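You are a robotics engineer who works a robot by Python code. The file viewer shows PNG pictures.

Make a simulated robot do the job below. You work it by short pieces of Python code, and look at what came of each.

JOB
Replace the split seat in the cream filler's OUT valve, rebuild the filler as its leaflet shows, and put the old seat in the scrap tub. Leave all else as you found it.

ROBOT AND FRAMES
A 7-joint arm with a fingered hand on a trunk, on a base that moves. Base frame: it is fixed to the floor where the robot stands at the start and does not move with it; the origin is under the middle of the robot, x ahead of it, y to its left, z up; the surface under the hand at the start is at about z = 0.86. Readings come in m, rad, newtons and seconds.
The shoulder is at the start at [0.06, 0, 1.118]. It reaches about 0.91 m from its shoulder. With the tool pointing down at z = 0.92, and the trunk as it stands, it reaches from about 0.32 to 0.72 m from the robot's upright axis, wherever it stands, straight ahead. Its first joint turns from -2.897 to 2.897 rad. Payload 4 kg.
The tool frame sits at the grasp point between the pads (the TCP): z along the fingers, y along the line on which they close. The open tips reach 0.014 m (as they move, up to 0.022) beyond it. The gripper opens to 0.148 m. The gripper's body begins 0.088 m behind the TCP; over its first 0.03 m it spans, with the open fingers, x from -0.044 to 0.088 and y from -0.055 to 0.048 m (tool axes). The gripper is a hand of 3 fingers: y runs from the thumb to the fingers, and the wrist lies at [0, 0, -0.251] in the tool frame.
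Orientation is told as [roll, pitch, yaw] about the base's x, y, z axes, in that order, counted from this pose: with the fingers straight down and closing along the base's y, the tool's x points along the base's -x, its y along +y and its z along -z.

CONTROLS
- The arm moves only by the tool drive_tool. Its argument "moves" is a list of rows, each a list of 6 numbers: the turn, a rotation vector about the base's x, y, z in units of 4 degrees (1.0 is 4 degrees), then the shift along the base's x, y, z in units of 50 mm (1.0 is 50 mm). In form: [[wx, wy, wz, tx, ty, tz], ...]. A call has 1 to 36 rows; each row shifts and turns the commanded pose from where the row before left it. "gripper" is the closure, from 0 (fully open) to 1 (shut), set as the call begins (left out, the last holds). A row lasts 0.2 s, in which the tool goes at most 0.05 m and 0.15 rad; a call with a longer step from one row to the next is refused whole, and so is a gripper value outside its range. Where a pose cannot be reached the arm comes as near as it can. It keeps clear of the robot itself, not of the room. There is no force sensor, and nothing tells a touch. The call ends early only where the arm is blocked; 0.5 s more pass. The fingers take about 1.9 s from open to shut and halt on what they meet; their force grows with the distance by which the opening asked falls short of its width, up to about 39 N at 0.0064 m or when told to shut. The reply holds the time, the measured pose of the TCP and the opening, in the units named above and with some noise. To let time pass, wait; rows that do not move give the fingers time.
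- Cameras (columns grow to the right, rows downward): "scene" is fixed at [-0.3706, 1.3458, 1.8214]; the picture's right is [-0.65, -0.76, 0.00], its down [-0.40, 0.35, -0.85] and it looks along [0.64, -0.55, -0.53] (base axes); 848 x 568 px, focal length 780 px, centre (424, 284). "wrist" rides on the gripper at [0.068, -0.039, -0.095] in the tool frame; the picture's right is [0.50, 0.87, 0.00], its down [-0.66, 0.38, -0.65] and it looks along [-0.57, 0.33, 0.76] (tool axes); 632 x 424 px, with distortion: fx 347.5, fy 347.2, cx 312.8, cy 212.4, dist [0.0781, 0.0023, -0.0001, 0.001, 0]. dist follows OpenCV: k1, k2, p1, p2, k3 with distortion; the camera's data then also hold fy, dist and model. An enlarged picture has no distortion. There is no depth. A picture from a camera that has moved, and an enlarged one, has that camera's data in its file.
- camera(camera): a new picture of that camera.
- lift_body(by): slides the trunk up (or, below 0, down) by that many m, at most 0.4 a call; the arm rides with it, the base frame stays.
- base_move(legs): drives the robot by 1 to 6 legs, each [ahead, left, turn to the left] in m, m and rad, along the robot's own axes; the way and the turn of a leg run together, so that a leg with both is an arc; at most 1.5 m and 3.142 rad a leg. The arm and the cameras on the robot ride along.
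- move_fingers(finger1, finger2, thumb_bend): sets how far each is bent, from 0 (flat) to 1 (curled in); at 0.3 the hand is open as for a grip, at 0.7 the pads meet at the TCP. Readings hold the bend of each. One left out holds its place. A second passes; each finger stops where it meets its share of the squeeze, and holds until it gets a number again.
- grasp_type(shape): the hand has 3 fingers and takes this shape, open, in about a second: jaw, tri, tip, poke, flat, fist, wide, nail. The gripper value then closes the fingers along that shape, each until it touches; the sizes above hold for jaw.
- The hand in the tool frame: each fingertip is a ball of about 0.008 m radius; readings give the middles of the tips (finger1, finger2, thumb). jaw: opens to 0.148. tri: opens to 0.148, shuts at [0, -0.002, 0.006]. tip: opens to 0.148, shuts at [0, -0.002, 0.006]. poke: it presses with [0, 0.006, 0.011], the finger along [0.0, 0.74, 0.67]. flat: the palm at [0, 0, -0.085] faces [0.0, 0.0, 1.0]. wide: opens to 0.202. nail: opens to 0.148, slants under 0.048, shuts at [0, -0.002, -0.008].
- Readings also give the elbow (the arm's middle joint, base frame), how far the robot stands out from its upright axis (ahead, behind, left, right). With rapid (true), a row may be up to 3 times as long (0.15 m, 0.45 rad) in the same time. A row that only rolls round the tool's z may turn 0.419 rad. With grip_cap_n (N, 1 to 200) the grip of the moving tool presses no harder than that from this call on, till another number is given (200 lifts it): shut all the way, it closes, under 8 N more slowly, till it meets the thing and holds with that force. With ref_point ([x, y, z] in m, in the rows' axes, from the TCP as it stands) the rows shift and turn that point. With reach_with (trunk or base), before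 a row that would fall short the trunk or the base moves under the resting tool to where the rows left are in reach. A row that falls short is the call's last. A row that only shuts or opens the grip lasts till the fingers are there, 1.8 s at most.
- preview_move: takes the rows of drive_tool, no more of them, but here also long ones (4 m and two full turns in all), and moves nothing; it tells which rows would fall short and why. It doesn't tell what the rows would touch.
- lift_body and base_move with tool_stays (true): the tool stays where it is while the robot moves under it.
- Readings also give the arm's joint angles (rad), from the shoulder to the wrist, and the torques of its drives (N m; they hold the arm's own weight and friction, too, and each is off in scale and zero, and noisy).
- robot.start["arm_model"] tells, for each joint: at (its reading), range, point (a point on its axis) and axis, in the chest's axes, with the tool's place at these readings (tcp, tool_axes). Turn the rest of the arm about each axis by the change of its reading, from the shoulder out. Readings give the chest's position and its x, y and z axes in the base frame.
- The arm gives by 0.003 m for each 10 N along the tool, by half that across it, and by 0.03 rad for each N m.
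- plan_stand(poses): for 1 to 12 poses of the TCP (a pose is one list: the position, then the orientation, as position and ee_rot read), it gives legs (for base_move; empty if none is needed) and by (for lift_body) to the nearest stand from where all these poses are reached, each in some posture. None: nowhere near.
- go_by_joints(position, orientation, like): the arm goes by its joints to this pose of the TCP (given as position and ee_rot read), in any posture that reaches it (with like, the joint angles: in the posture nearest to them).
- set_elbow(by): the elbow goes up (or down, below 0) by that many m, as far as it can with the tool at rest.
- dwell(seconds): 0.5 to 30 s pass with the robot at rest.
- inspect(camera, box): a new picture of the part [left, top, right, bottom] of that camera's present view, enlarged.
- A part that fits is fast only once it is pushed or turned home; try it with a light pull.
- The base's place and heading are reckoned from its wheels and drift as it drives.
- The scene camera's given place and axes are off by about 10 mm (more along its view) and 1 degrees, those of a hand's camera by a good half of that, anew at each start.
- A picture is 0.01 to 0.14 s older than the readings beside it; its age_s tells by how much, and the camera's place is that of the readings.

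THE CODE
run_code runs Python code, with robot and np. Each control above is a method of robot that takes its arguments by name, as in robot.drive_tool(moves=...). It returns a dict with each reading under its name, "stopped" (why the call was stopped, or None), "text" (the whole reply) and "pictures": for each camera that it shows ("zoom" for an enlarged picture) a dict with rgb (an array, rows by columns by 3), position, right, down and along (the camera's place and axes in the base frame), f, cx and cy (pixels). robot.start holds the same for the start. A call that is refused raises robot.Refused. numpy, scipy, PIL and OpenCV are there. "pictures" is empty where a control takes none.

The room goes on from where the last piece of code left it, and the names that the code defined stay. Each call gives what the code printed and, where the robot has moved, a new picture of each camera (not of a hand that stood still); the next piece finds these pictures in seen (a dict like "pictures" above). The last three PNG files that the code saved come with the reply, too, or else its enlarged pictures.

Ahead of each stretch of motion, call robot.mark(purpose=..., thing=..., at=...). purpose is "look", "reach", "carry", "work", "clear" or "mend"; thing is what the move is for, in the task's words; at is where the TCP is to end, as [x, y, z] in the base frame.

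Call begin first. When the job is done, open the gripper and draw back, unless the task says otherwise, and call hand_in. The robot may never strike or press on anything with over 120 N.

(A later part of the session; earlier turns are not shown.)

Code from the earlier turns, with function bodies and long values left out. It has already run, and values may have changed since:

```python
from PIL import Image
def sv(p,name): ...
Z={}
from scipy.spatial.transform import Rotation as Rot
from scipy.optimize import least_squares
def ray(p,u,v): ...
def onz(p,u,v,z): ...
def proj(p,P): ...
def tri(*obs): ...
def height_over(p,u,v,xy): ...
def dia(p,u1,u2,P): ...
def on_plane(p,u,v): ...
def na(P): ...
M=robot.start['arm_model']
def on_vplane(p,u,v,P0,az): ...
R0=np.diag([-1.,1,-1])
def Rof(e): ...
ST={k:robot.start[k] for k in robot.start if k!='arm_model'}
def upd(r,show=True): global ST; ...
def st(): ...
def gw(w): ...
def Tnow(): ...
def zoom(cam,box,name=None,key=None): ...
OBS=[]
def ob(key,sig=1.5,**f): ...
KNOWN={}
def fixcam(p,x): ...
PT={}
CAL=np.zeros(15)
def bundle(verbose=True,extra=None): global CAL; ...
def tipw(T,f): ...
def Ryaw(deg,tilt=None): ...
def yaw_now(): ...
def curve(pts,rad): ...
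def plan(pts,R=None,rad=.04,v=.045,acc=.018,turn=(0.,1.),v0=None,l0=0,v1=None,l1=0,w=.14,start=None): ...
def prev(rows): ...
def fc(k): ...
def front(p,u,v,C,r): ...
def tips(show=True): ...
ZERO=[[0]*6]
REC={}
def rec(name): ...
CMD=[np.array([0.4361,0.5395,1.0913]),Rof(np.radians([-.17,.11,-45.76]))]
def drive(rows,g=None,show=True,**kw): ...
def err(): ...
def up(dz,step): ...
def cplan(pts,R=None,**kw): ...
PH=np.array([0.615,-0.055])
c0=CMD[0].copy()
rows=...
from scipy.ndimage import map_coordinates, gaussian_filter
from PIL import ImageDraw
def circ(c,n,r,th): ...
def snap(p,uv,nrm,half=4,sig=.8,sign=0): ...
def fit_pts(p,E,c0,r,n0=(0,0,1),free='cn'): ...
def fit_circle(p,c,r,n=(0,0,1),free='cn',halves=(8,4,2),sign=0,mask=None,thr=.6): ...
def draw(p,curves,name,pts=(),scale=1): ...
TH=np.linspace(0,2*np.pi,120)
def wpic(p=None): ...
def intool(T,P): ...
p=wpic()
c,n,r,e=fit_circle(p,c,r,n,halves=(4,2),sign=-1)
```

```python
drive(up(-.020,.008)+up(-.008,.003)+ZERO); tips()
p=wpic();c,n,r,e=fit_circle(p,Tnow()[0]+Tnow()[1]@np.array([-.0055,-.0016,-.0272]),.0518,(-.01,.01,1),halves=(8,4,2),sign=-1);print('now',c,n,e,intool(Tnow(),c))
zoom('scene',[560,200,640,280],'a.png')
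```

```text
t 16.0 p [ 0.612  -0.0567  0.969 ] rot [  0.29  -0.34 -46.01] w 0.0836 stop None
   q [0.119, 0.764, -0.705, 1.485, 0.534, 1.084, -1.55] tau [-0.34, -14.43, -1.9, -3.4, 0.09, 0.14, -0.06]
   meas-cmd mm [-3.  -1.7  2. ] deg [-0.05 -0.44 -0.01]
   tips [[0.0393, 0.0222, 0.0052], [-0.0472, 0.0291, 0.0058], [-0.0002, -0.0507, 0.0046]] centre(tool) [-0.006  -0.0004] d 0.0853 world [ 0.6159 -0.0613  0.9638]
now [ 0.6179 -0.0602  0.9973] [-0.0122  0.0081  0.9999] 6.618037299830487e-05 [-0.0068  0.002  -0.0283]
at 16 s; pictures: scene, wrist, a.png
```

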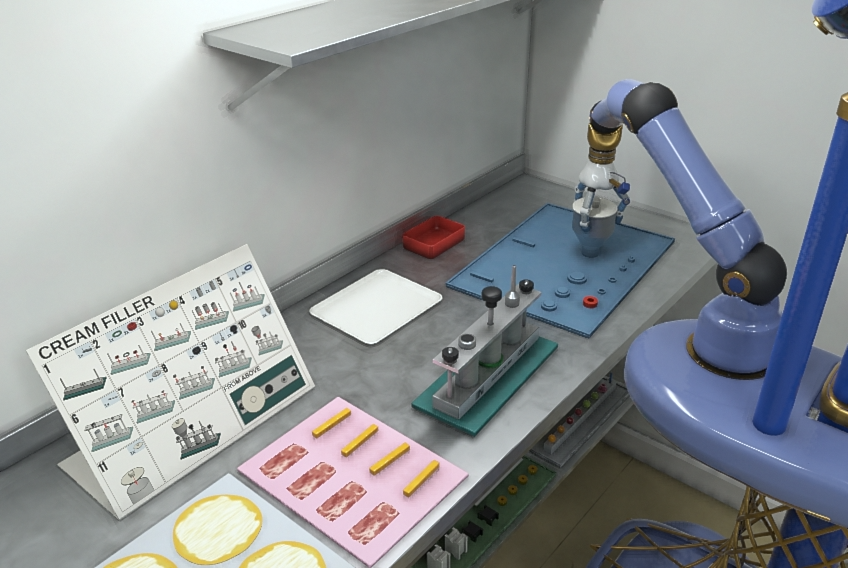

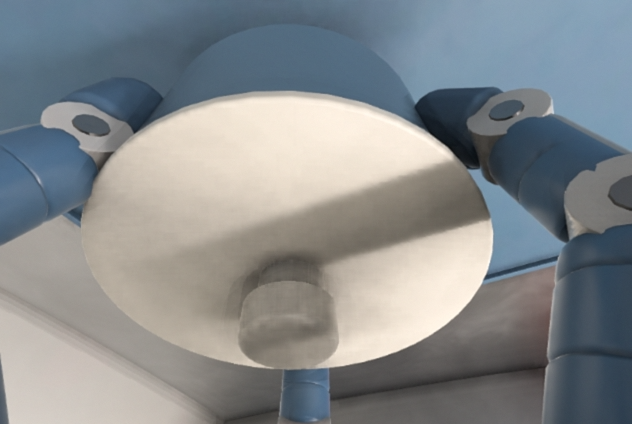

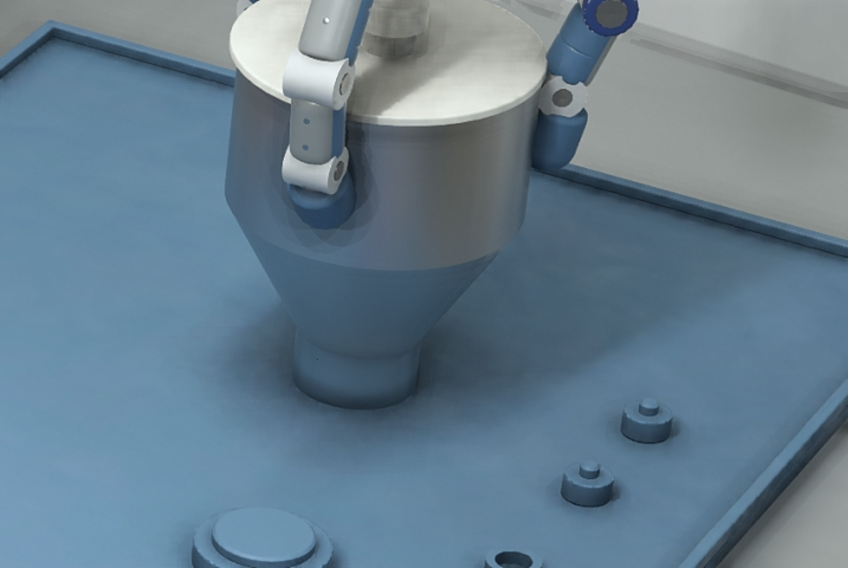

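```python
def camB(p): return np.stack([p['right'],p['down'],p['along']],1)
for k in ('w0_filler','w1_out','w2_out','w3_in'):
    T=Z[k]['T'];print(k,intool(T,Z[k]['position']),(T[1].T@camB(Z[k])).T.ravel())
for i in range(3):
    p=robot.camera(camera='wrist')['pictures']['wrist'];T=Tnow();print(p['position'],intool(T,p['position']),(T[1].T@camB(p)).T.ravel(),p['age_s'])
ob('w3_in',studI=(319,213),bIF=(469,299),sig=2); ob('w3_out',noz=(53,293),studO=(72,141),bar1n=(110,353),bar1f=(203,402),sig=2)
ob('s_nohop',studI=(203,391),studO=(579,54),bON=(654,108),bIN=(244,492),bIF=(117,443),baseON=(641,281),bar1f=(305,12),bar1n=(414,43),pegR=(691,163),pegM=(758,98))
bundle()
p=fc('s_nohop');KN=(PT['studI']+PT['studO'])/2
print('rod hole',height_over(p,402,266,KN[:2]),'knob d',dia(p,357,460,KN),'stem',dia(p,377,436,KN),'rod',dia(p,390,417,KN),'hole',dia(p,385,419,KN))
print('stem bottom',front(p,406,189,KN,.011),'head bottom',front(p,407,160,KN,.019),'top back',front(p,408,80,KN,-.015), 'spig d',dia(p,243,332,PT['lidk']-[0,0,.14]),'spig top',height_over(p,287,337,PT['lidk'][:2]))
```

```text
w0_filler [ 0.0688 -0.0394 -0.0968] [ 0.4988  0.8668  0.0008 -0.6559  0.3781 -0.6533 -0.5665  0.3253  0.7571]
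w1_out [ 0.07   -0.0394 -0.0955] [ 0.5017  0.8651  0.0011 -0.6537  0.3801 -0.6544 -0.5665  0.3276  0.7561]
w2_out [ 0.0692 -0.0403 -0.0961] [ 0.503   0.8643  0.0013 -0.6537  0.3814 -0.6536 -0.5652  0.328   0.7569]
w3_in [ 0.0688 -0.0401 -0.0957] [ 0.5023  0.8647 -0.0023 -0.654   0.3781 -0.6553 -0.5657  0.3306  0.7553]
[ 0.5375 -0.0359  1.0639] [ 0.0661 -0.0387 -0.0955] [ 0.5019  0.8649  0.0026 -0.6534  0.3812 -0.654  -0.5666  0.3266  0.7566] 0.087
[ 0.5375 -0.0359  1.0639] [ 0.0661 -0.0387 -0.0955] [ 0.5019  0.8649  0.0026 -0.6534  0.3812 -0.654  -0.5666  0.3266  0.7566] 0.087
[ 0.5375 -0.0359  1.0639] [ 0.0661 -0.0387 -0.0955] [ 0.5019  0.8649  0.0026 -0.6534  0.3812 -0.654  -0.5666  0.3266  0.7566] 0.087
scene [0.0037 0.0065 0.0311 0.0164 0.0053 0.0197] wrist [ 0.0045  0.0023  0.0112 -0.0025  0.0021 -0.01  ] +- [0.0014 0.0011 0.0016 0.0028 0.0025 0.003 ] pre [-0.0007  0.003  -0.0014]
bIF [0.4478 0.6084 0.9929] +- [0.0012 0.0012 0.0019]
bOF [0.5163 0.3189 0.9942] +- [0.0009 0.001  0.0017]
bON [0.4651 0.3068 0.9938] +- [0.0009 0.0011 0.0016]
bar1f [0.742  0.2239 0.8876] +- [0.0015 0.0014 0.0029]
bar1n [0.6855 0.2091 0.8885] +- [0.0015 0.0014 0.0028]
bar2f [0.7893 0.0309 0.8868] +- [0.0018 0.0017 0.0033]
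bar2n [0.7328 0.0169 0.8858] +- [0.0018 0.0016 0.0032]
baseIN [0.3967 0.5952 0.91  ] +- [0.0013 0.0016 0.002 ]
baseON [0.4651 0.3073 0.9118] +- [0.0011 0.0012 0.0018]
lidk [0.4368 0.5366 1.1376] +- [0.0011 0.0013 0.0015]
noz [0.4742 0.3809 1.0779] +- [0.0008 0.001  0.0014]
pegL [0.5646 0.0587 0.8886] +- [0.0014 0.0012 0.0024]
pegM [0.5479 0.1309 0.8876] +- [0.0012 0.0011 0.0022]
pegR [0.5332 0.1937 0.8873] +- [0.0012 0.0011 0.0021]
pin1 [ 0.5201 -0.0535  0.8883] +- [0.0019 0.0015 0.0028]
pin2 [ 0.5315 -0.1014  0.8888] +- [0.002  0.0016 0.003 ]
ring1 [0.4931 0.0621 0.8818] +- [0.0015 0.0013 0.0022]
ring2 [0.5067 0.0042 0.8826] +- [0.0016 0.0013 0.0024]
seat [0.4794 0.1201 0.8883] +- [0.0014 0.0013 0.0021]
studI [0.4254 0.5886 1.0173] +- [0.0011 0.0012 0.0018]
studO [0.4872 0.3274 1.0181] +- [0.0009 0.001  0.0015]
rms 13.540227056082895 [('bar1n', 'w2_bars', array([-3.3,  3.5])), ('bar1n', 'w3_out', array([116.6, -44.7])), ('bar1f', 'w3_out', array([116.2, -40.4]))]
rod hole [0.4563 0.4581 0.9933] knob d 0.03789096251384511 stem 0.021704531925406424 rod 0.009932582406541924 hole 0.012507696363793534
stem bottom 1.0345285104203272 head bottom 1.0521286658751239 top back 1.0650363990822034 spig d 0.03166998164253418 spig top [0.437  0.5368 1.0089]
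at 16 s; pictures: none, as the robot has not moved
```

```python
OBS[:]=[((o[0].replace('bar1','bar2'),)+o[1:] if o[1]=='w3_out' else o) for o in OBS]
bundle()
MP=np.array([0.069,-0.0395,-0.096]); MB=np.mean([Z[k]['T'][1].T@camB(Z[k]) for k in ('w0_filler','w1_out','w2_out','w3_in')],0)
u_,s_,v_=np.linalg.svd(MB);MB=u_@v_
def Tcam(p=None):
    p=p or robot.camera(camera='wrist')['pictures']['wrist'];R=camB(p)@MB.T;return np.array(p['position'])-R@MP,R
def fk(q,r=None):
    r=r or ST;P=np.array(M['tcp']);R=np.array(M['tool_axes']).T
    for i in range(6,-1,-1):
        Q=Rot.from_rotvec(np.array(M['axis'][i])/np.linalg.norm(M['axis'][i])*(q[i]-M['at'][i])).as_matrix();pt=np.array(M['point'][i]);P=pt+Q@(P-pt);R=Q@R
    C=np.array(r['chest axes']).T;return np.array(r['chest position'])+C@P,C@R
def eul(R): return np.degrees(Rot.from_matrix(R@R0).as_euler('xyz'))
for i in range(3):
    upd(robot.dwell(seconds=.5),False);T=Tcam();print(ST['position'],np.degrees(ST['ee_rot']),'cam',T[0],eul(T[1]),'fk',fk(ST['joint angles'])[0],ST['joint angles'],ST['joint torques'],ST['fingertips'][0])
```

```text
scene [ 0.0045 -0.0064  0.0193  0.0055  0.0041  0.0183] wrist [ 0.0044  0.0009  0.0112 -0.0007  0.0043 -0.0055] +- [0.0014 0.0011 0.0015 0.0027 0.0025 0.003 ] pre [-0.0017  0.0014 -0.0016]
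bIF [0.4473 0.6098 0.9905] +- [0.0012 0.0012 0.0019]
bOF [0.515  0.3198 0.9909] +- [0.0009 0.001  0.0016]
bON [0.4635 0.3075 0.991 ] +- [0.0009 0.0011 0.0015]
bar1f [0.7433 0.2243 0.8791] +- [0.0014 0.0014 0.0028]
bar1n [0.6863 0.2096 0.8798] +- [0.0014 0.0013 0.0026]
bar2f [0.7902 0.0294 0.8788] +- [0.0017 0.0017 0.003 ]
bar2n [0.7329 0.0154 0.8783] +- [0.0016 0.0016 0.0029]
baseIN [0.3946 0.5974 0.9078] +- [0.0013 0.0017 0.002 ]
baseON [0.463  0.3083 0.9081] +- [0.0011 0.0012 0.0018]
lidk [0.4358 0.5373 1.137 ] +- [0.0011 0.0013 0.0015]
noz [0.4729 0.3815 1.0761] +- [0.0008 0.001  0.0014]
pegL [0.5634 0.0582 0.8823] +- [0.0015 0.0012 0.0023]
pegM [0.5464 0.1309 0.8821] +- [0.0012 0.0011 0.0021]
pegR [0.5315 0.1941 0.8822] +- [0.0011 0.0011 0.002 ]
pin1 [ 0.5185 -0.0549  0.8816] +- [0.0019 0.0015 0.0027]
pin2 [ 0.5301 -0.1033  0.8816] +- [0.002  0.0016 0.0029]
ring1 [0.491  0.0618 0.8762] +- [0.0015 0.0013 0.0021]
ring2 [0.5049 0.0034 0.8765] +- [0.0016 0.0013 0.0023]
seat [0.4772 0.1202 0.8833] +- [0.0014 0.0013 0.002 ]
studI [0.4246 0.5898 1.0153] +- [0.0011 0.0012 0.0018]
studO [0.4858 0.3281 1.0156] +- [0.0009 0.001  0.0015]
rms 0.4716012834169638 []
[0.6119, -0.0566, 0.969] [  0.2865  -0.3438 -46.0085] cam [ 0.6146 -0.0584  0.9685] [  0.1838  -0.4164 -45.9846] fk [ 0.6149 -0.0552  0.969 ] [0.119, 0.763, -0.705, 1.485, 0.534, 1.082, -1.55] [-0.61, -14.14, -2.2, -3.66, 0.07, 0.28, 0.03] [0.0393, 0.0222, 0.0052]
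[0.612, -0.0568, 0.969] [  0.4011  -0.2865 -45.9512] cam [ 0.6145 -0.0585  0.9684] [  0.1667  -0.429  -46.0461] fk [ 0.6146 -0.0561  0.9693] [0.119, 0.763, -0.707, 1.485, 0.534, 1.082, -1.548] [-0.55, -14.06, -2.18, -3.69, 0.05, 0.32, -0.03] [0.0392, 0.0208, 0.0048]
[0.612, -0.0567, 0.969] [  0.4011  -0.2865 -45.9512] cam [ 0.6146 -0.0585  0.9684] [  0.1602  -0.4318 -46.035 ] fk [ 0.6146 -0.0561  0.9693] [0.119, 0.763, -0.707, 1.485, 0.534, 1.082, -1.548] [-0.63, -14.29, -1.96, -3.54, 0.11, 0.38, -0.04] [0.0392, 0.0208, 0.0048]
at 18 s; pictures: scene, wrist
```

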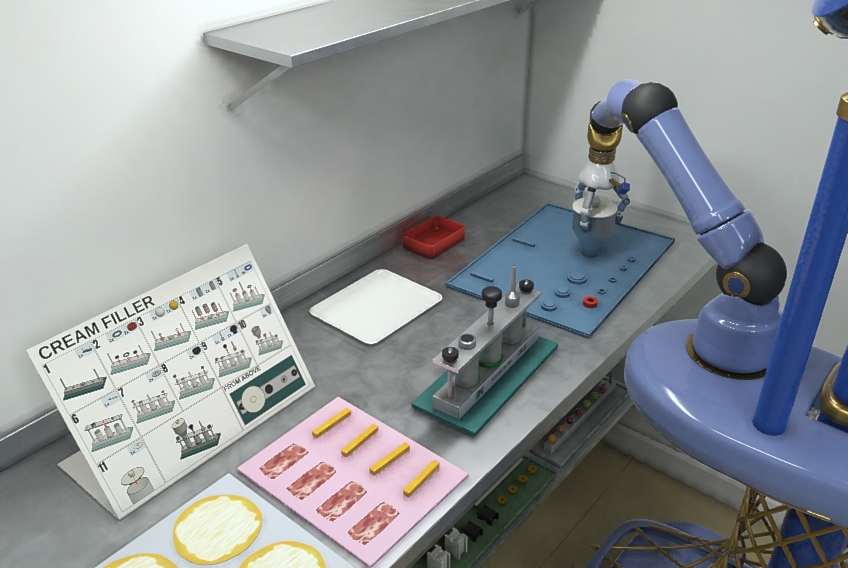

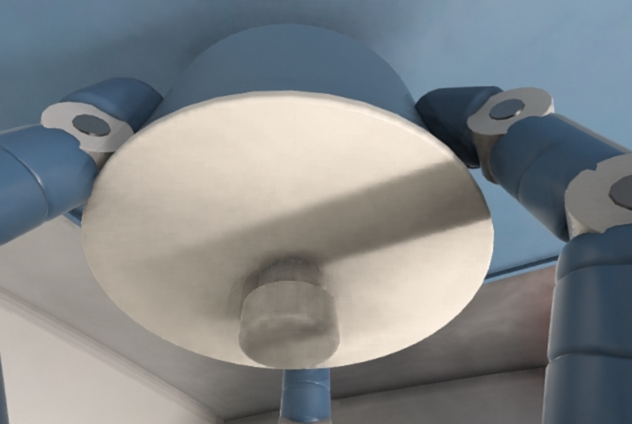

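```python
PL=[]
def err():
    T=Tnow();Tc=Tcam();F=fk(ST['joint angles'])
    PL.append((CMD[0].copy(),T[0],Tc[0],F[0],CMD[1].copy(),T[1],Tc[1]))
    print('   -cmd mm: read',((T[0]-CMD[0])*1000).round(1),'cam',((Tc[0]-CMD[0])*1000).round(1),'fk',((F[0]-CMD[0])*1000).round(1),'deg',np.degrees(Rot.from_matrix(Tc[1]@CMD[1].T).as_rotvec()).round(2))
rec('hopper_park')
robot.mark(purpose='clear',thing='hopper',at=[0.617,-0.059,1.05])
drive(ZERO*3+list(cplan([[0.617,-0.058,0.985],[0.617,-0.058,1.055]],v=.035,rad=.01)),g=gw(.135))
KN=(PT['studI']+PT['studO'])/2
robot.mark(purpose='reach',thing='piston knob',at=[KN[0],KN[1],1.062])
drive(cplan([[0.617,-0.058,1.15],[KN[0],KN[1],1.16],[KN[0],KN[1],1.105]],Ryaw(-46),rad=[.08,.05]),g=gw(.058),grip_cap_n=25)
zoom('wrist',[200,40,430,200],'a.png','w4_knob')
```

```text
t 20.6 p [ 0.6159 -0.0594  1.0562] rot [ -0.06  -0.17 -45.84] w 0.1364 stop None
   q [0.112, 0.686, -0.766, 1.34, 0.473, 1.297, -1.499] tau [-0.63, -15.79, -3.31, -5.06, -0.07, 0.09, -0.04]
   -cmd mm: read [-1.1 -1.4  1.2] cam [-0.5 -4.4 -0.1] fk [-0.3 -1.   0.4] deg [-0.07 -0.06 -0.09]
t 24.4 p [0.4557 0.4565 1.1045] rot [ -0.06  -0.17 -45.84] w 0.0585 stop None
   q [-1.061, 0.312, -0.585, 1.651, 0.178, 1.232, -0.173] tau [0.2, -11.88, -1.26, -5.5, -0.01, 0.01, -0.05]
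   -cmd mm: read [ 0.5 -2.4 -0.5] cam [-1.3 -3.9 -0.5] fk [ 0.6 -1.2 -0.9] deg [-0.11 -0.09 -0.02]
at 24 s; pictures: scene, wrist, a.png
```

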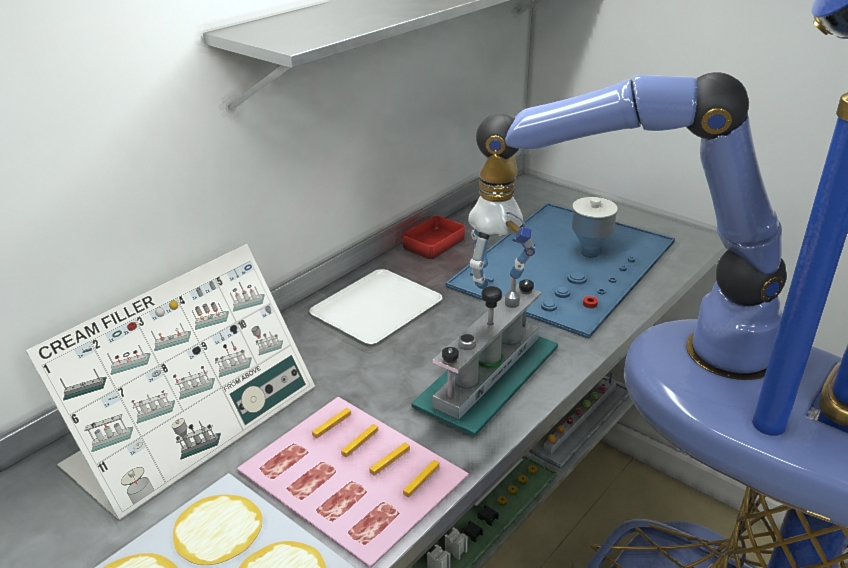

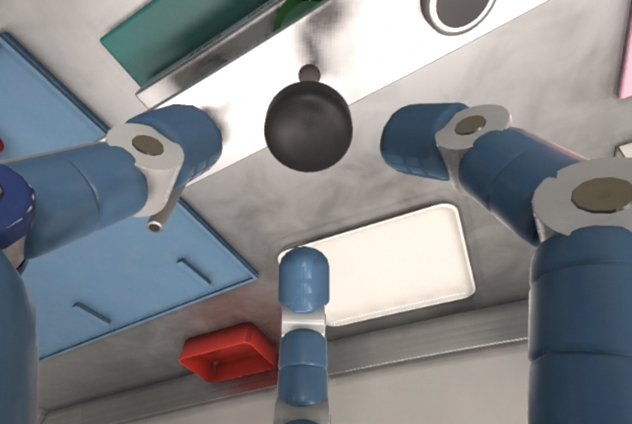

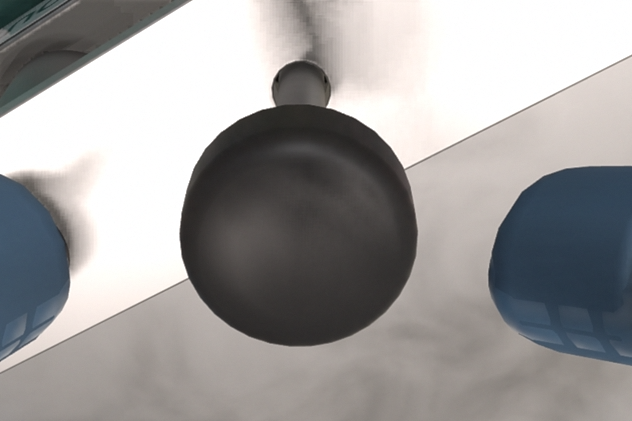

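```python
print(ST['fingertips'])
T=Tcam();p=wpic();ft=np.array(ST['fingertips'])
def sphere(p,P,r):
    return circ(P,np.array(P)-p['position'],r,TH)
draw(p,[sphere(p,tipw(T,f),.008) for f in ft]+[circ([KN[0],KN[1],z],[0,0,1],r,TH) for z,r in((1.052,.019),(1.061,.019),(.991,.00625))],'a.png',pts=[PT['noz'],PT['bON'],PT['bar1n'],PT['bar2n']],scale=2)
zoom('scene',[440,190,570,320],'b.png','s_hand4')
for k in ('w0_filler','w1_out','w2_out','w3_in','w4_knob'): print(k,Tcam(Z[k])[0]-Z[k]['T'][0])
```

```text
[[0.0319, 0.0176, 0.0064], [-0.0321, 0.0186, 0.0063], [0.0001, -0.0369, 0.0049]]
w0_filler [ 0.0002 -0.0003  0.0007]
w1_out [-0.0009 -0.0001 -0.0005]
w2_out [-0.0008 -0.0004 -0.    ]
w3_in [-0.0001 -0.0003 -0.0002]
w4_knob [-0.0018 -0.0015 -0.    ]
at 24 s; pictures: a.png, b.png
```

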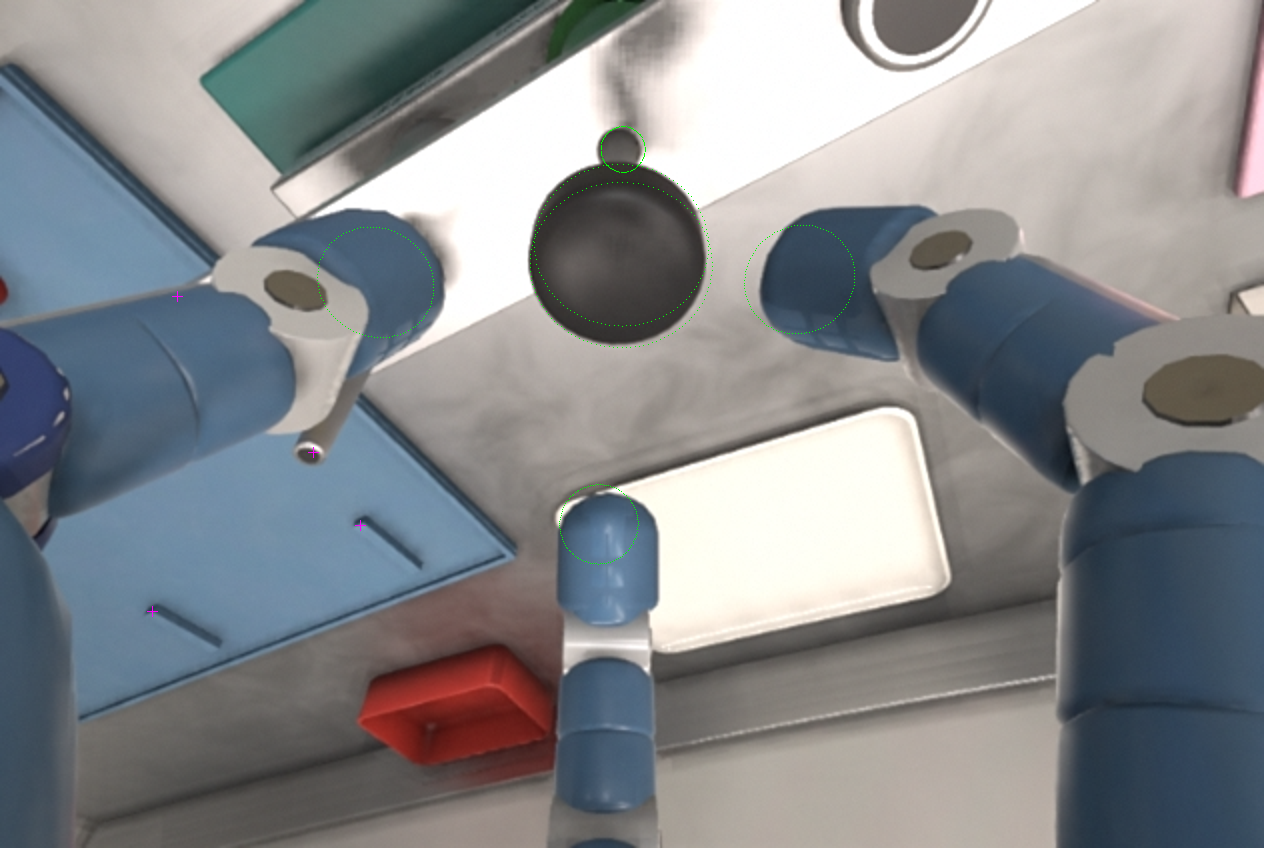

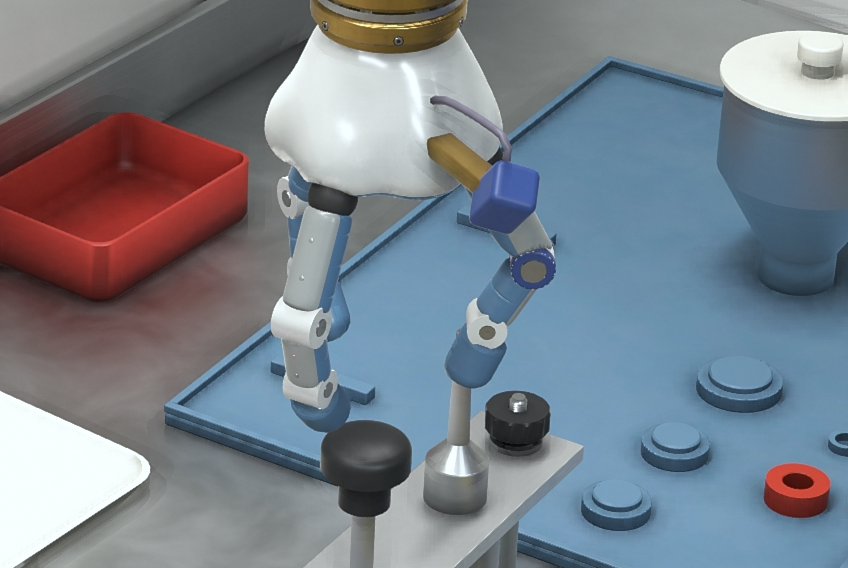

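```python
CMD[0]=CMD[0]+np.array([-.0009,-.004,-.0003])
def wz(key,box=None,name=None):
    if box is None:
        p=dict(robot.camera(camera='wrist')['pictures']['wrist']);p['cam']='wrist';p['T']=Tnow();Z[key]=p
        if name: sv(p,name)
        return p
    return zoom('wrist',box,name,key)
wz('w4'); T=Tcam(); ft=np.array(ST['fingertips'])
for n,f,uv in (('k1',ft[0],(405.5,139)),('k2',ft[1],(303.7,264)),('k3',ft[2],(194.3,141))):
    KNOWN[n]=tipw(T,f); OBS.append((n,'w4',*uv,1.5))
ob('w4',noz=(154.7,226.3),bON=(136,94),sig=.7)
bundle(False);print(CAL);KN=(PT['studI']+PT['studO'])/2;print(KN)
drive(cplan([[0.4545,0.4565,1.062]],v=.025))
drive(ZERO,g=1,grip_cap_n=25);tips();rec('knob_on')
robot.mark(purpose='work',thing='piston knob',at=[0.4545,0.4565,1.072])
drive(up(.010,.003));tips()
zoom('scene',[440,240,560,360],'a.png')
```

```text
[ 0.0083 -0.0114  0.0178  0.0014  0.0018  0.0171  0.0023  0.0012  0.0122  0.0024  0.0079 -0.0057 -0.0013  0.0012 -0.002 ]
[0.4553 0.4579 1.0141]
t 25.4 p [0.4543 0.4586 1.0599] rot [ -0.06  -0.17 -45.84] w 0.0585 stop None
   q [-1.042, 0.36, -0.56, 1.731, 0.206, 1.112, -0.194] tau [-0.52, -12.63, -1.38, -5.35, -0.07, -0.04, 0.04]
   -cmd mm: read [-0.2  2.1 -2.1] cam [ 0.8 -0.9 -2.8] fk [ 1.6  3.1 -3.1] deg [-0.1  -0.07  0.02]
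t 27.1 p [0.4542 0.4586 1.0598] rot [ -0.06  -0.17 -45.84] w 0.0338 stop None
   q [-1.042, 0.358, -0.56, 1.731, 0.206, 1.11, -0.194] tau [0.11, -11.73, -1.4, -5.46, 0.03, 0.01, -0.03]
   -cmd mm: read [-0.3  2.1 -2.2] cam [ 0.7 -1.  -2.7] fk [ 2.1  3.5 -2.3] deg [-0.08 -0.09  0.02]
   tips [[0.0206, 0.0113, 0.0054], [-0.0192, 0.0115, 0.0043], [-0.0003, -0.0236, 0.0051]] centre(tool) [ 0.0006 -0.0005] d 0.0303 world [0.4534 0.4587 1.0549]
t 28.3 p [0.4541 0.4588 1.0723] rot [ -0.06  -0.17 -45.84] w 0.0337 stop None
   q [-1.049, 0.342, -0.56, 1.714, 0.194, 1.141, -0.18] tau [-0.05, -11.96, -1.26, -5.85, 0.07, 0.07, 0.02]
   -cmd mm: read [-0.4  2.3  0.3] cam [-1.9  1.4 -1.6] fk [-0.5  4.6 -0.8] deg [-0.18 -0.14 -0.05]
   tips [[0.0191, 0.0118, 0.0048], [-0.0192, 0.0115, 0.0043], [-0.0003, -0.0229, 0.0049]] centre(tool) [ 0.     -0.0003] d 0.0292 world [0.4538 0.4586 1.0676]
at 28 s; pictures: scene, wrist, a.png
```

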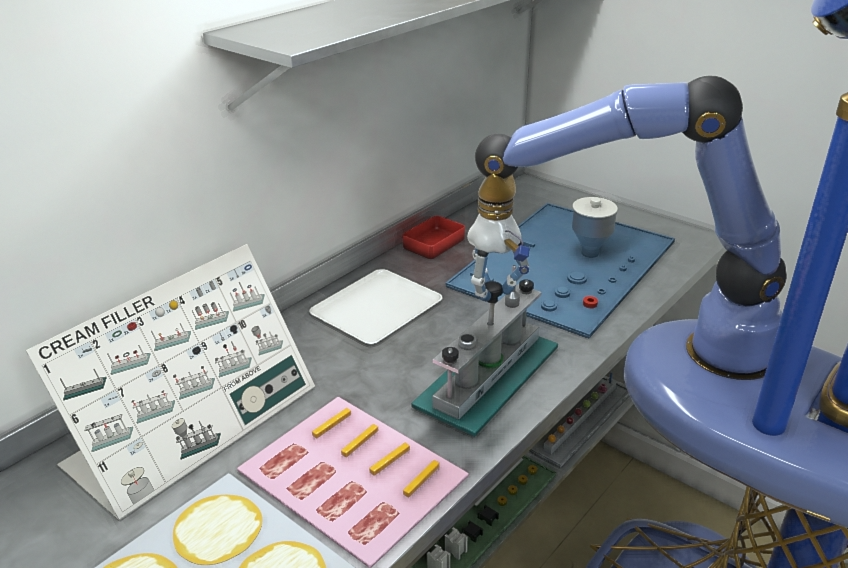

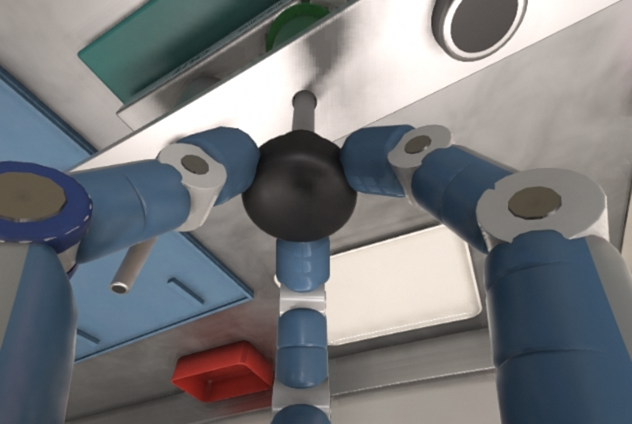

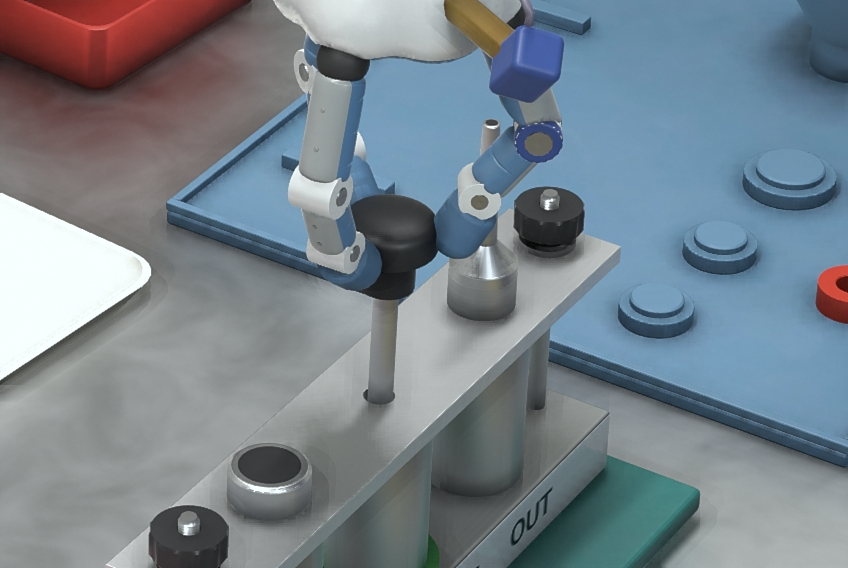

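```python
def bridge_model(dz=0):
    O,I=PT['studO'],PT['studI'];a=(I-O);a[2]=0;L=np.linalg.norm(a);a/=L;n=np.array([a[1],-a[0],0]);zt=ZB+dz
    C=(O+I)/2;C[2]=zt
    cs=[C+sa*a*BL/2+sn*n*BW/2 for sa,sn in((-1,-1),(-1,1),(1,1),(1,-1),(-1,-1))]
    return [np.linspace(cs[i],cs[i+1],150) for i in range(4)],C,a,n
ZB=np.mean([PT[k][2] for k in('bON','bOF','bIF')]);BW=np.linalg.norm(PT['bON']-PT['bOF']);BL=np.linalg.norm(PT['bIF']-PT['bOF']);print(ZB,BW,BL,np.linalg.norm(PT['studO']-PT['studI']))
E,C,a_,n_=bridge_model()
for nm,p in (('a.png',wpic(REC['knob_on']['wrist'])),('b.png',wpic())):
    draw(p,E+[circ(C,[0,0,1],.00625,TH),circ(C+a_*.081+[0,0,.015],[0,0,1],.0158,TH)],nm,pts=[PT['noz'],PT['bar1n'],PT['bar1f'],PT['baseON']],scale=2)
```

```text
0.9891591213504061 0.05305961164387716 0.297308688594812 0.2681988874024217
at 28 s; pictures: a.png, b.png
```

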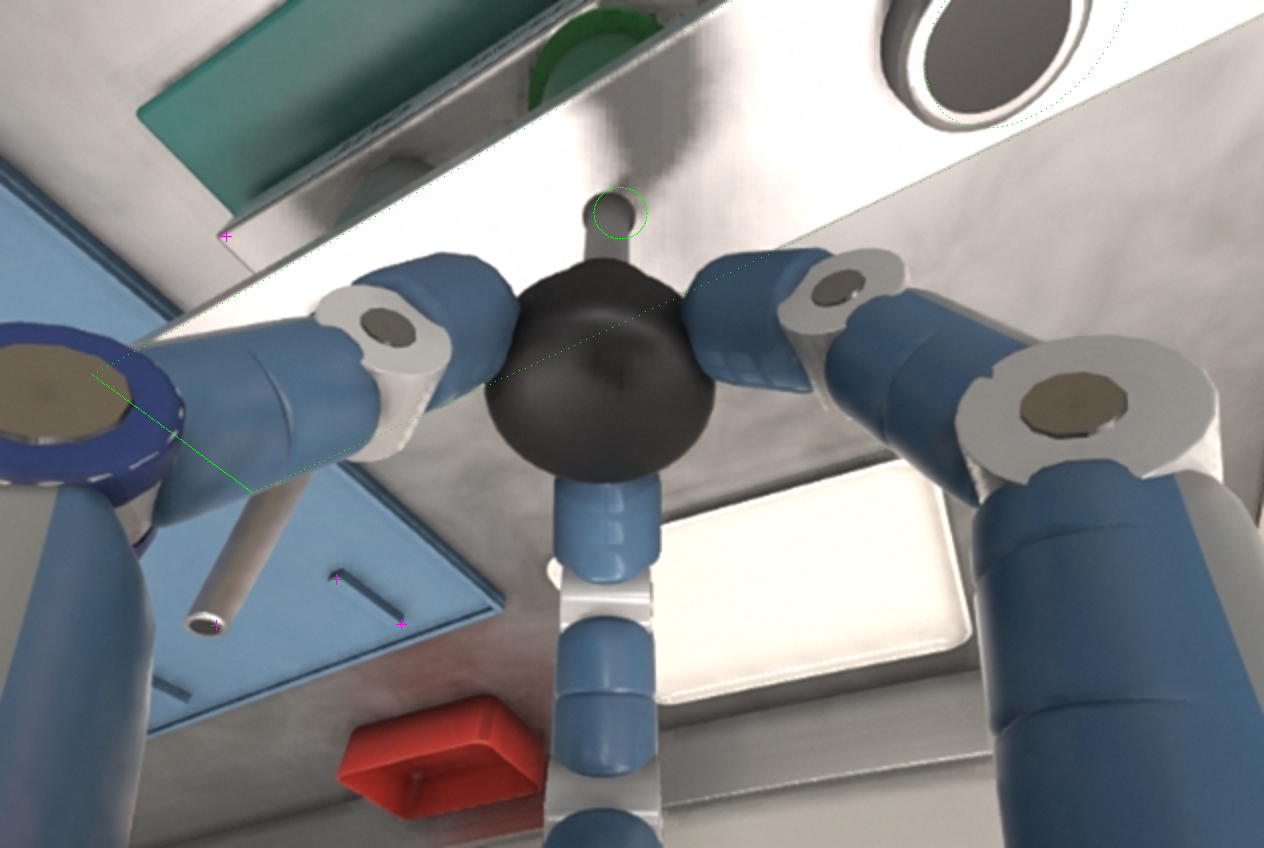

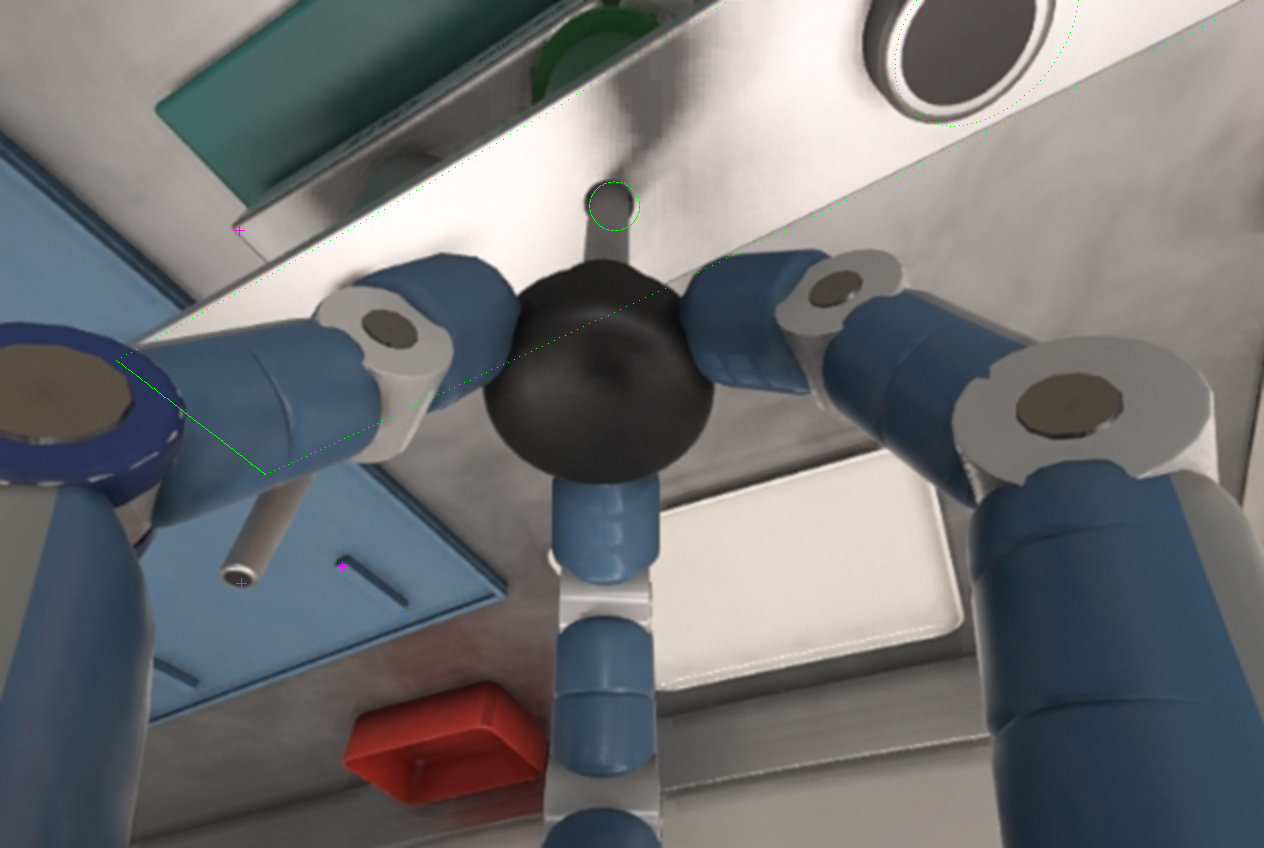

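```python
drive(up(.016,.004));tips()
zoom('scene',[455,250,535,340],'a.png')
```

```text
t 29.4 p [0.4539 0.458  1.0871] rot [  0.06  -0.17 -45.84] w 0.0337 stop None
   q [-1.045, 0.328, -0.562, 1.681, 0.183, 1.183, -0.173] tau [0.01, -11.5, -1.47, -6.19, 0.01, 0.1, 0.02]
   -cmd mm: read [-0.6  1.5 -0.9] cam [-0.   0.5 -2.2] fk [ 1.8  3.4 -0.9] deg [-0.   -0.2  -0.01]
   tips [[0.0191, 0.0118, 0.0048], [-0.0192, 0.0115, 0.0043], [-0.0003, -0.0229, 0.0049]] centre(tool) [ 0.     -0.0003] d 0.0292 world [0.4537 0.4578 1.0824]
at 29 s; pictures: scene, wrist, a.png
```

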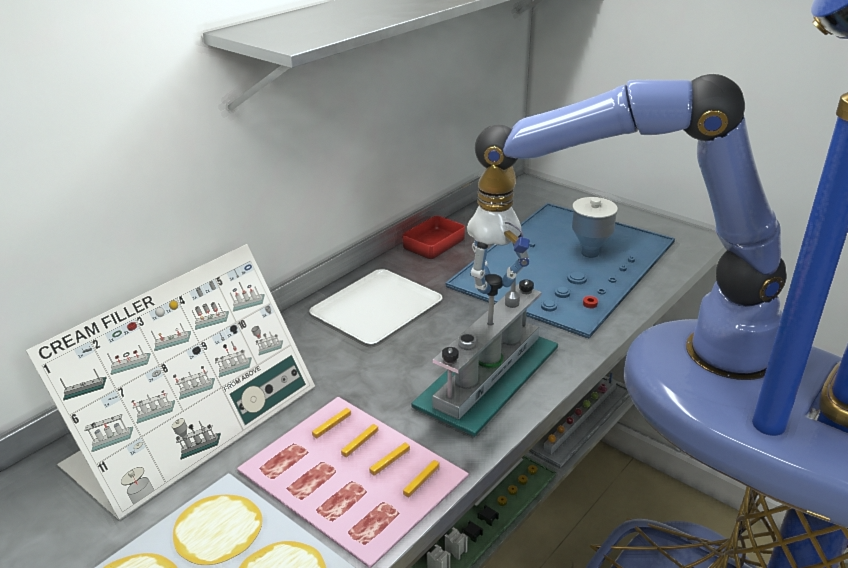

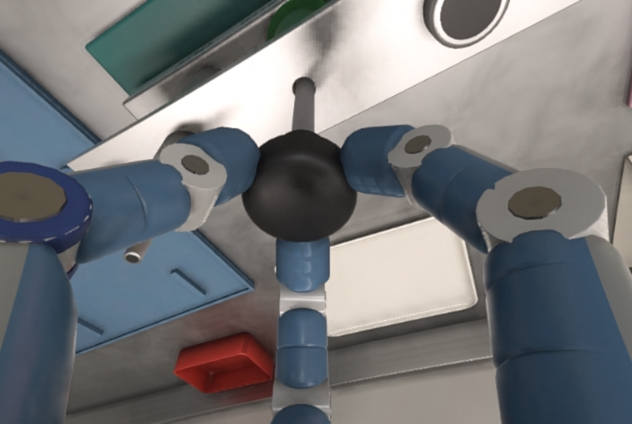

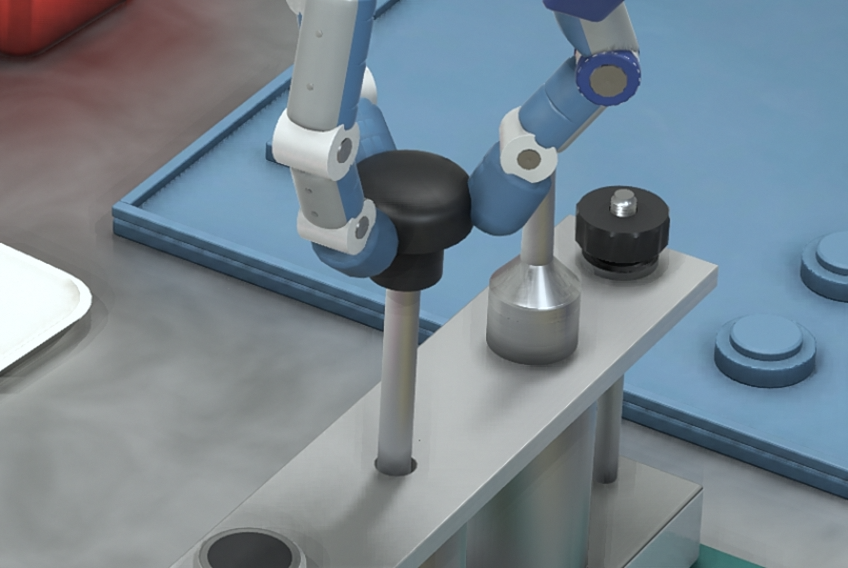

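```python
def jac(q=None,r=None):
    r=r or ST;q=q or r['joint angles'];P,R=fk(q,r);C=np.array(r['chest axes']).T;o=np.array(r['chest position'])
    Q=np.eye(3);t=np.zeros(3);J=[]
    for i in range(7):
        a=Q@np.array(M['axis'][i]);a/=np.linalg.norm(a);pt=Q@np.array(M['point'][i])+t
        aw=C@a;pw=o+C@pt;J.append(np.r_[np.cross(aw,P-pw),aw])
        Rr=Rot.from_rotvec(a*(q[i]-M['at'][i])).as_matrix();t=pt+Rr@(t-pt);Q=Rr@Q
    return np.array(J)
def fz(tau0):
    "upward force on the tool (N) since tau0, from joints 2..4"
    J=jac()[1:4,2];d=(np.array(ST['joint torques'])-tau0)[1:4];return -float(J@d/(J@J))
print(jac()[:,2])
tau0=np.array(ST['joint torques'])
robot.mark(purpose='work',thing='piston knob',at=[0.4545,0.4565,1.125])
for i in range(3):
    drive(up(.009,.003));f=fz(tau0);print('Fz',f);tips()
    if f<-6: break
zoom('scene',[455,235,545,340],'a.png')
```

```text
[-0.     -0.3989 -0.0625 -0.309  -0.0007 -0.0008  0.    ]
t 30.3 p [0.4538 0.4598 1.0963] rot [ -0.06  -0.17 -45.84] w 0.0337 stop None
   q [-1.045, 0.323, -0.56, 1.66, 0.178, 1.211, -0.166] tau [-0.02, -12.06, -1.32, -6.45, 0.03, 0.0, 0.0]
   -cmd mm: read [-0.7  3.3 -0.7] cam [ 0.1  0.6 -0.9] fk [ 1.   4.5 -1.6] deg [-0.14 -0.14  0.03]
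Fz -1.136960370308693
   tips [[0.0191, 0.0118, 0.0048], [-0.0192, 0.0115, 0.0043], [-0.0003, -0.0229, 0.0049]] centre(tool) [ 0.     -0.0003] d 0.0292 world [0.4535 0.4596 1.0916]
t 31.4 p [0.4533 0.4605 1.1061] rot [  0.06  -0.17 -45.84] w 0.0337 stop None
   q [-1.047, 0.312, -0.56, 1.642, 0.171, 1.236, -0.161] tau [0.06, -11.34, -1.22, -5.81, 0.02, 0.03, -0.04]
   -cmd mm: read [-1.2  4.   0.1] cam [ 0.3  2.3 -1.1] fk [ 0.4  4.9 -0.6] deg [-0.   -0.07 -0.03]
Fz 0.7577607603220037
   tips [[0.0191, 0.0118, 0.0048], [-0.0192, 0.0115, 0.0043], [-0.0003, -0.0229, 0.0049]] centre(tool) [ 0.     -0.0003] d 0.0292 world [0.4531 0.4603 1.1014]
t 32.3 p [0.4548 0.4596 1.1148] rot [ -0.06  -0.17 -45.84] w 0.0339 stop None
   q [-1.045, 0.307, -0.56, 1.621, 0.168, 1.26, -0.157] tau [-0.06, -11.09, -1.13, -5.97, 0.03, 0.08, -0.01]
   -cmd mm: read [ 0.3  3.1 -0.2] cam [ 0.6  1.6 -0.6] fk [ 0.8  5.1 -1. ] deg [-0.12 -0.1  -0.02]
Fz 0.963287541956334
   tips [[0.0199, 0.0102, 0.0058], [-0.0192, 0.0115, 0.0043], [0.0009, -0.0238, 0.0055]] centre(tool) [-0.    -0.001] d 0.0297 world [0.4541 0.4589 1.1096]
at 32 s; pictures: scene, wrist, a.png
```

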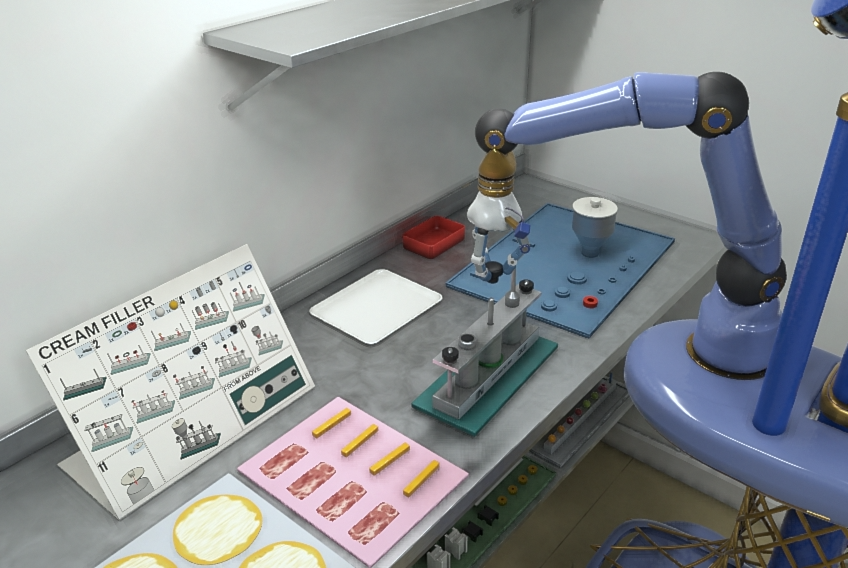

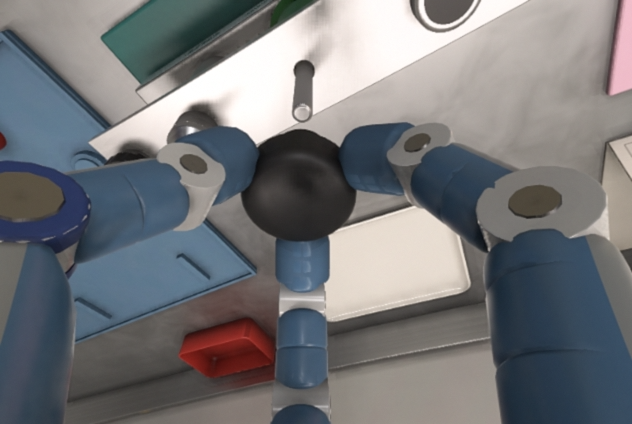

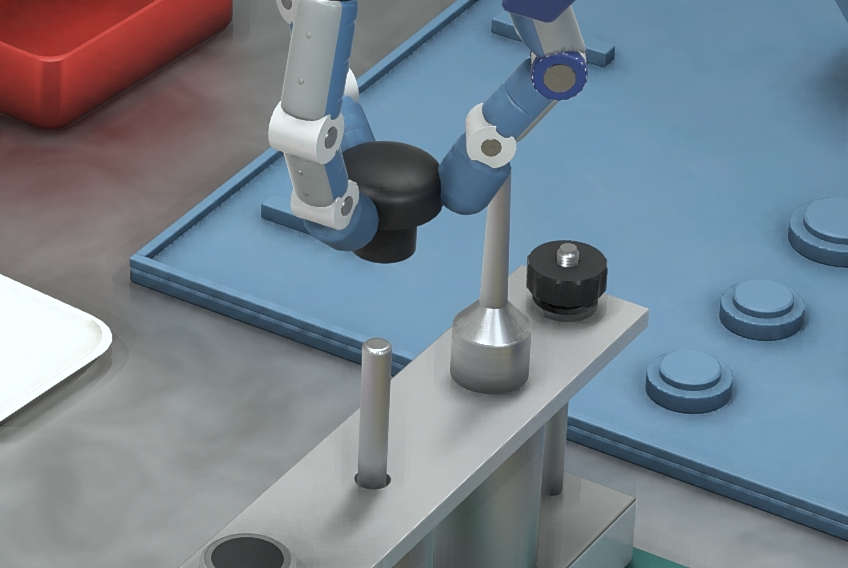

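```python
rec('knob_hover'); wz('w5'); wz('w5_rod',[250,40,360,135]); Z['w5']['cmd']=Z['w5_rod']['cmd']=(CMD[0].copy(),CMD[1].copy())
zoom('scene',[455,285,535,340],None,'s_rod')
PEG=np.array([0.5315,0.194]);mn=np.array([.974,.228]);ma=np.array([-.228,.974])
def mat(dn,da): return PEG+dn*mn+da*ma
PK=mat(.075,-.13);ZM=0.868
robot.mark(purpose='carry',thing='piston knob',at=[PK[0],PK[1],0.895])
c0=CMD[0].copy()
rows=cplan([[c0[0]+.02,c0[1]-.02,1.145],[0.56,0.28,1.13],[PK[0],PK[1],1.0],[PK[0],PK[1],0.901]],Ryaw(-46),rad=[.03,.1,.07],v=.045,acc=.015,v1=.012,l1=.015)
drive(rows);tips();tau0=np.array(ST['joint torques'])
drive(up(-.006,.003));print('Fz',fz(tau0));tips()
zoom('scene',[520,220,600,290],'a.png')
```

```text
t 35.7 p [0.6349 0.0858 0.9008] rot [ -0.06  -0.06 -45.84] w 0.0338 stop None
   q [-0.101, 0.796, -0.574, 1.611, 0.522, 0.892, -1.283] tau [0.16, -17.3, -2.89, -4.27, 0.04, -0.04, -0.04]
   -cmd mm: read [ 0.7  1.3 -0.2] cam [ 0.6 -0.7  1. ] fk [-0.2  1.9 -1. ] deg [-0.04 -0.07 -0.06]
   tips [[0.0187, 0.0091, 0.0049], [-0.0206, 0.0099, 0.0048], [0.0009, -0.0238, 0.0055]] centre(tool) [-0.0012 -0.0014] d 0.029 world [0.6347 0.084  0.8957]
t 36.5 p [0.635  0.086  0.8972] rot [ -0.06  -0.17 -45.84] w 0.0339 stop None
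   q [-0.098, 0.803, -0.569, 1.611, 0.524, 0.881, -1.283] tau [-0.07, -14.1, -2.25, -3.52, 0.05, -0.1, 0.01]
   -cmd mm: read [0.8 1.5 2.2] cam [ 1.5 -0.4  2.9] fk [0.3 1.5 1.3] deg [-0.08 -0.16 -0.02]
Fz 5.937867406596161
   tips [[0.0187, 0.0091, 0.0049], [-0.0206, 0.0099, 0.0048], [0.0009, -0.0238, 0.0055]] centre(tool) [-0.0012 -0.0014] d 0.029 world [0.6348 0.0842 0.8921]
at 36 s; pictures: scene, wrist, a.png
```

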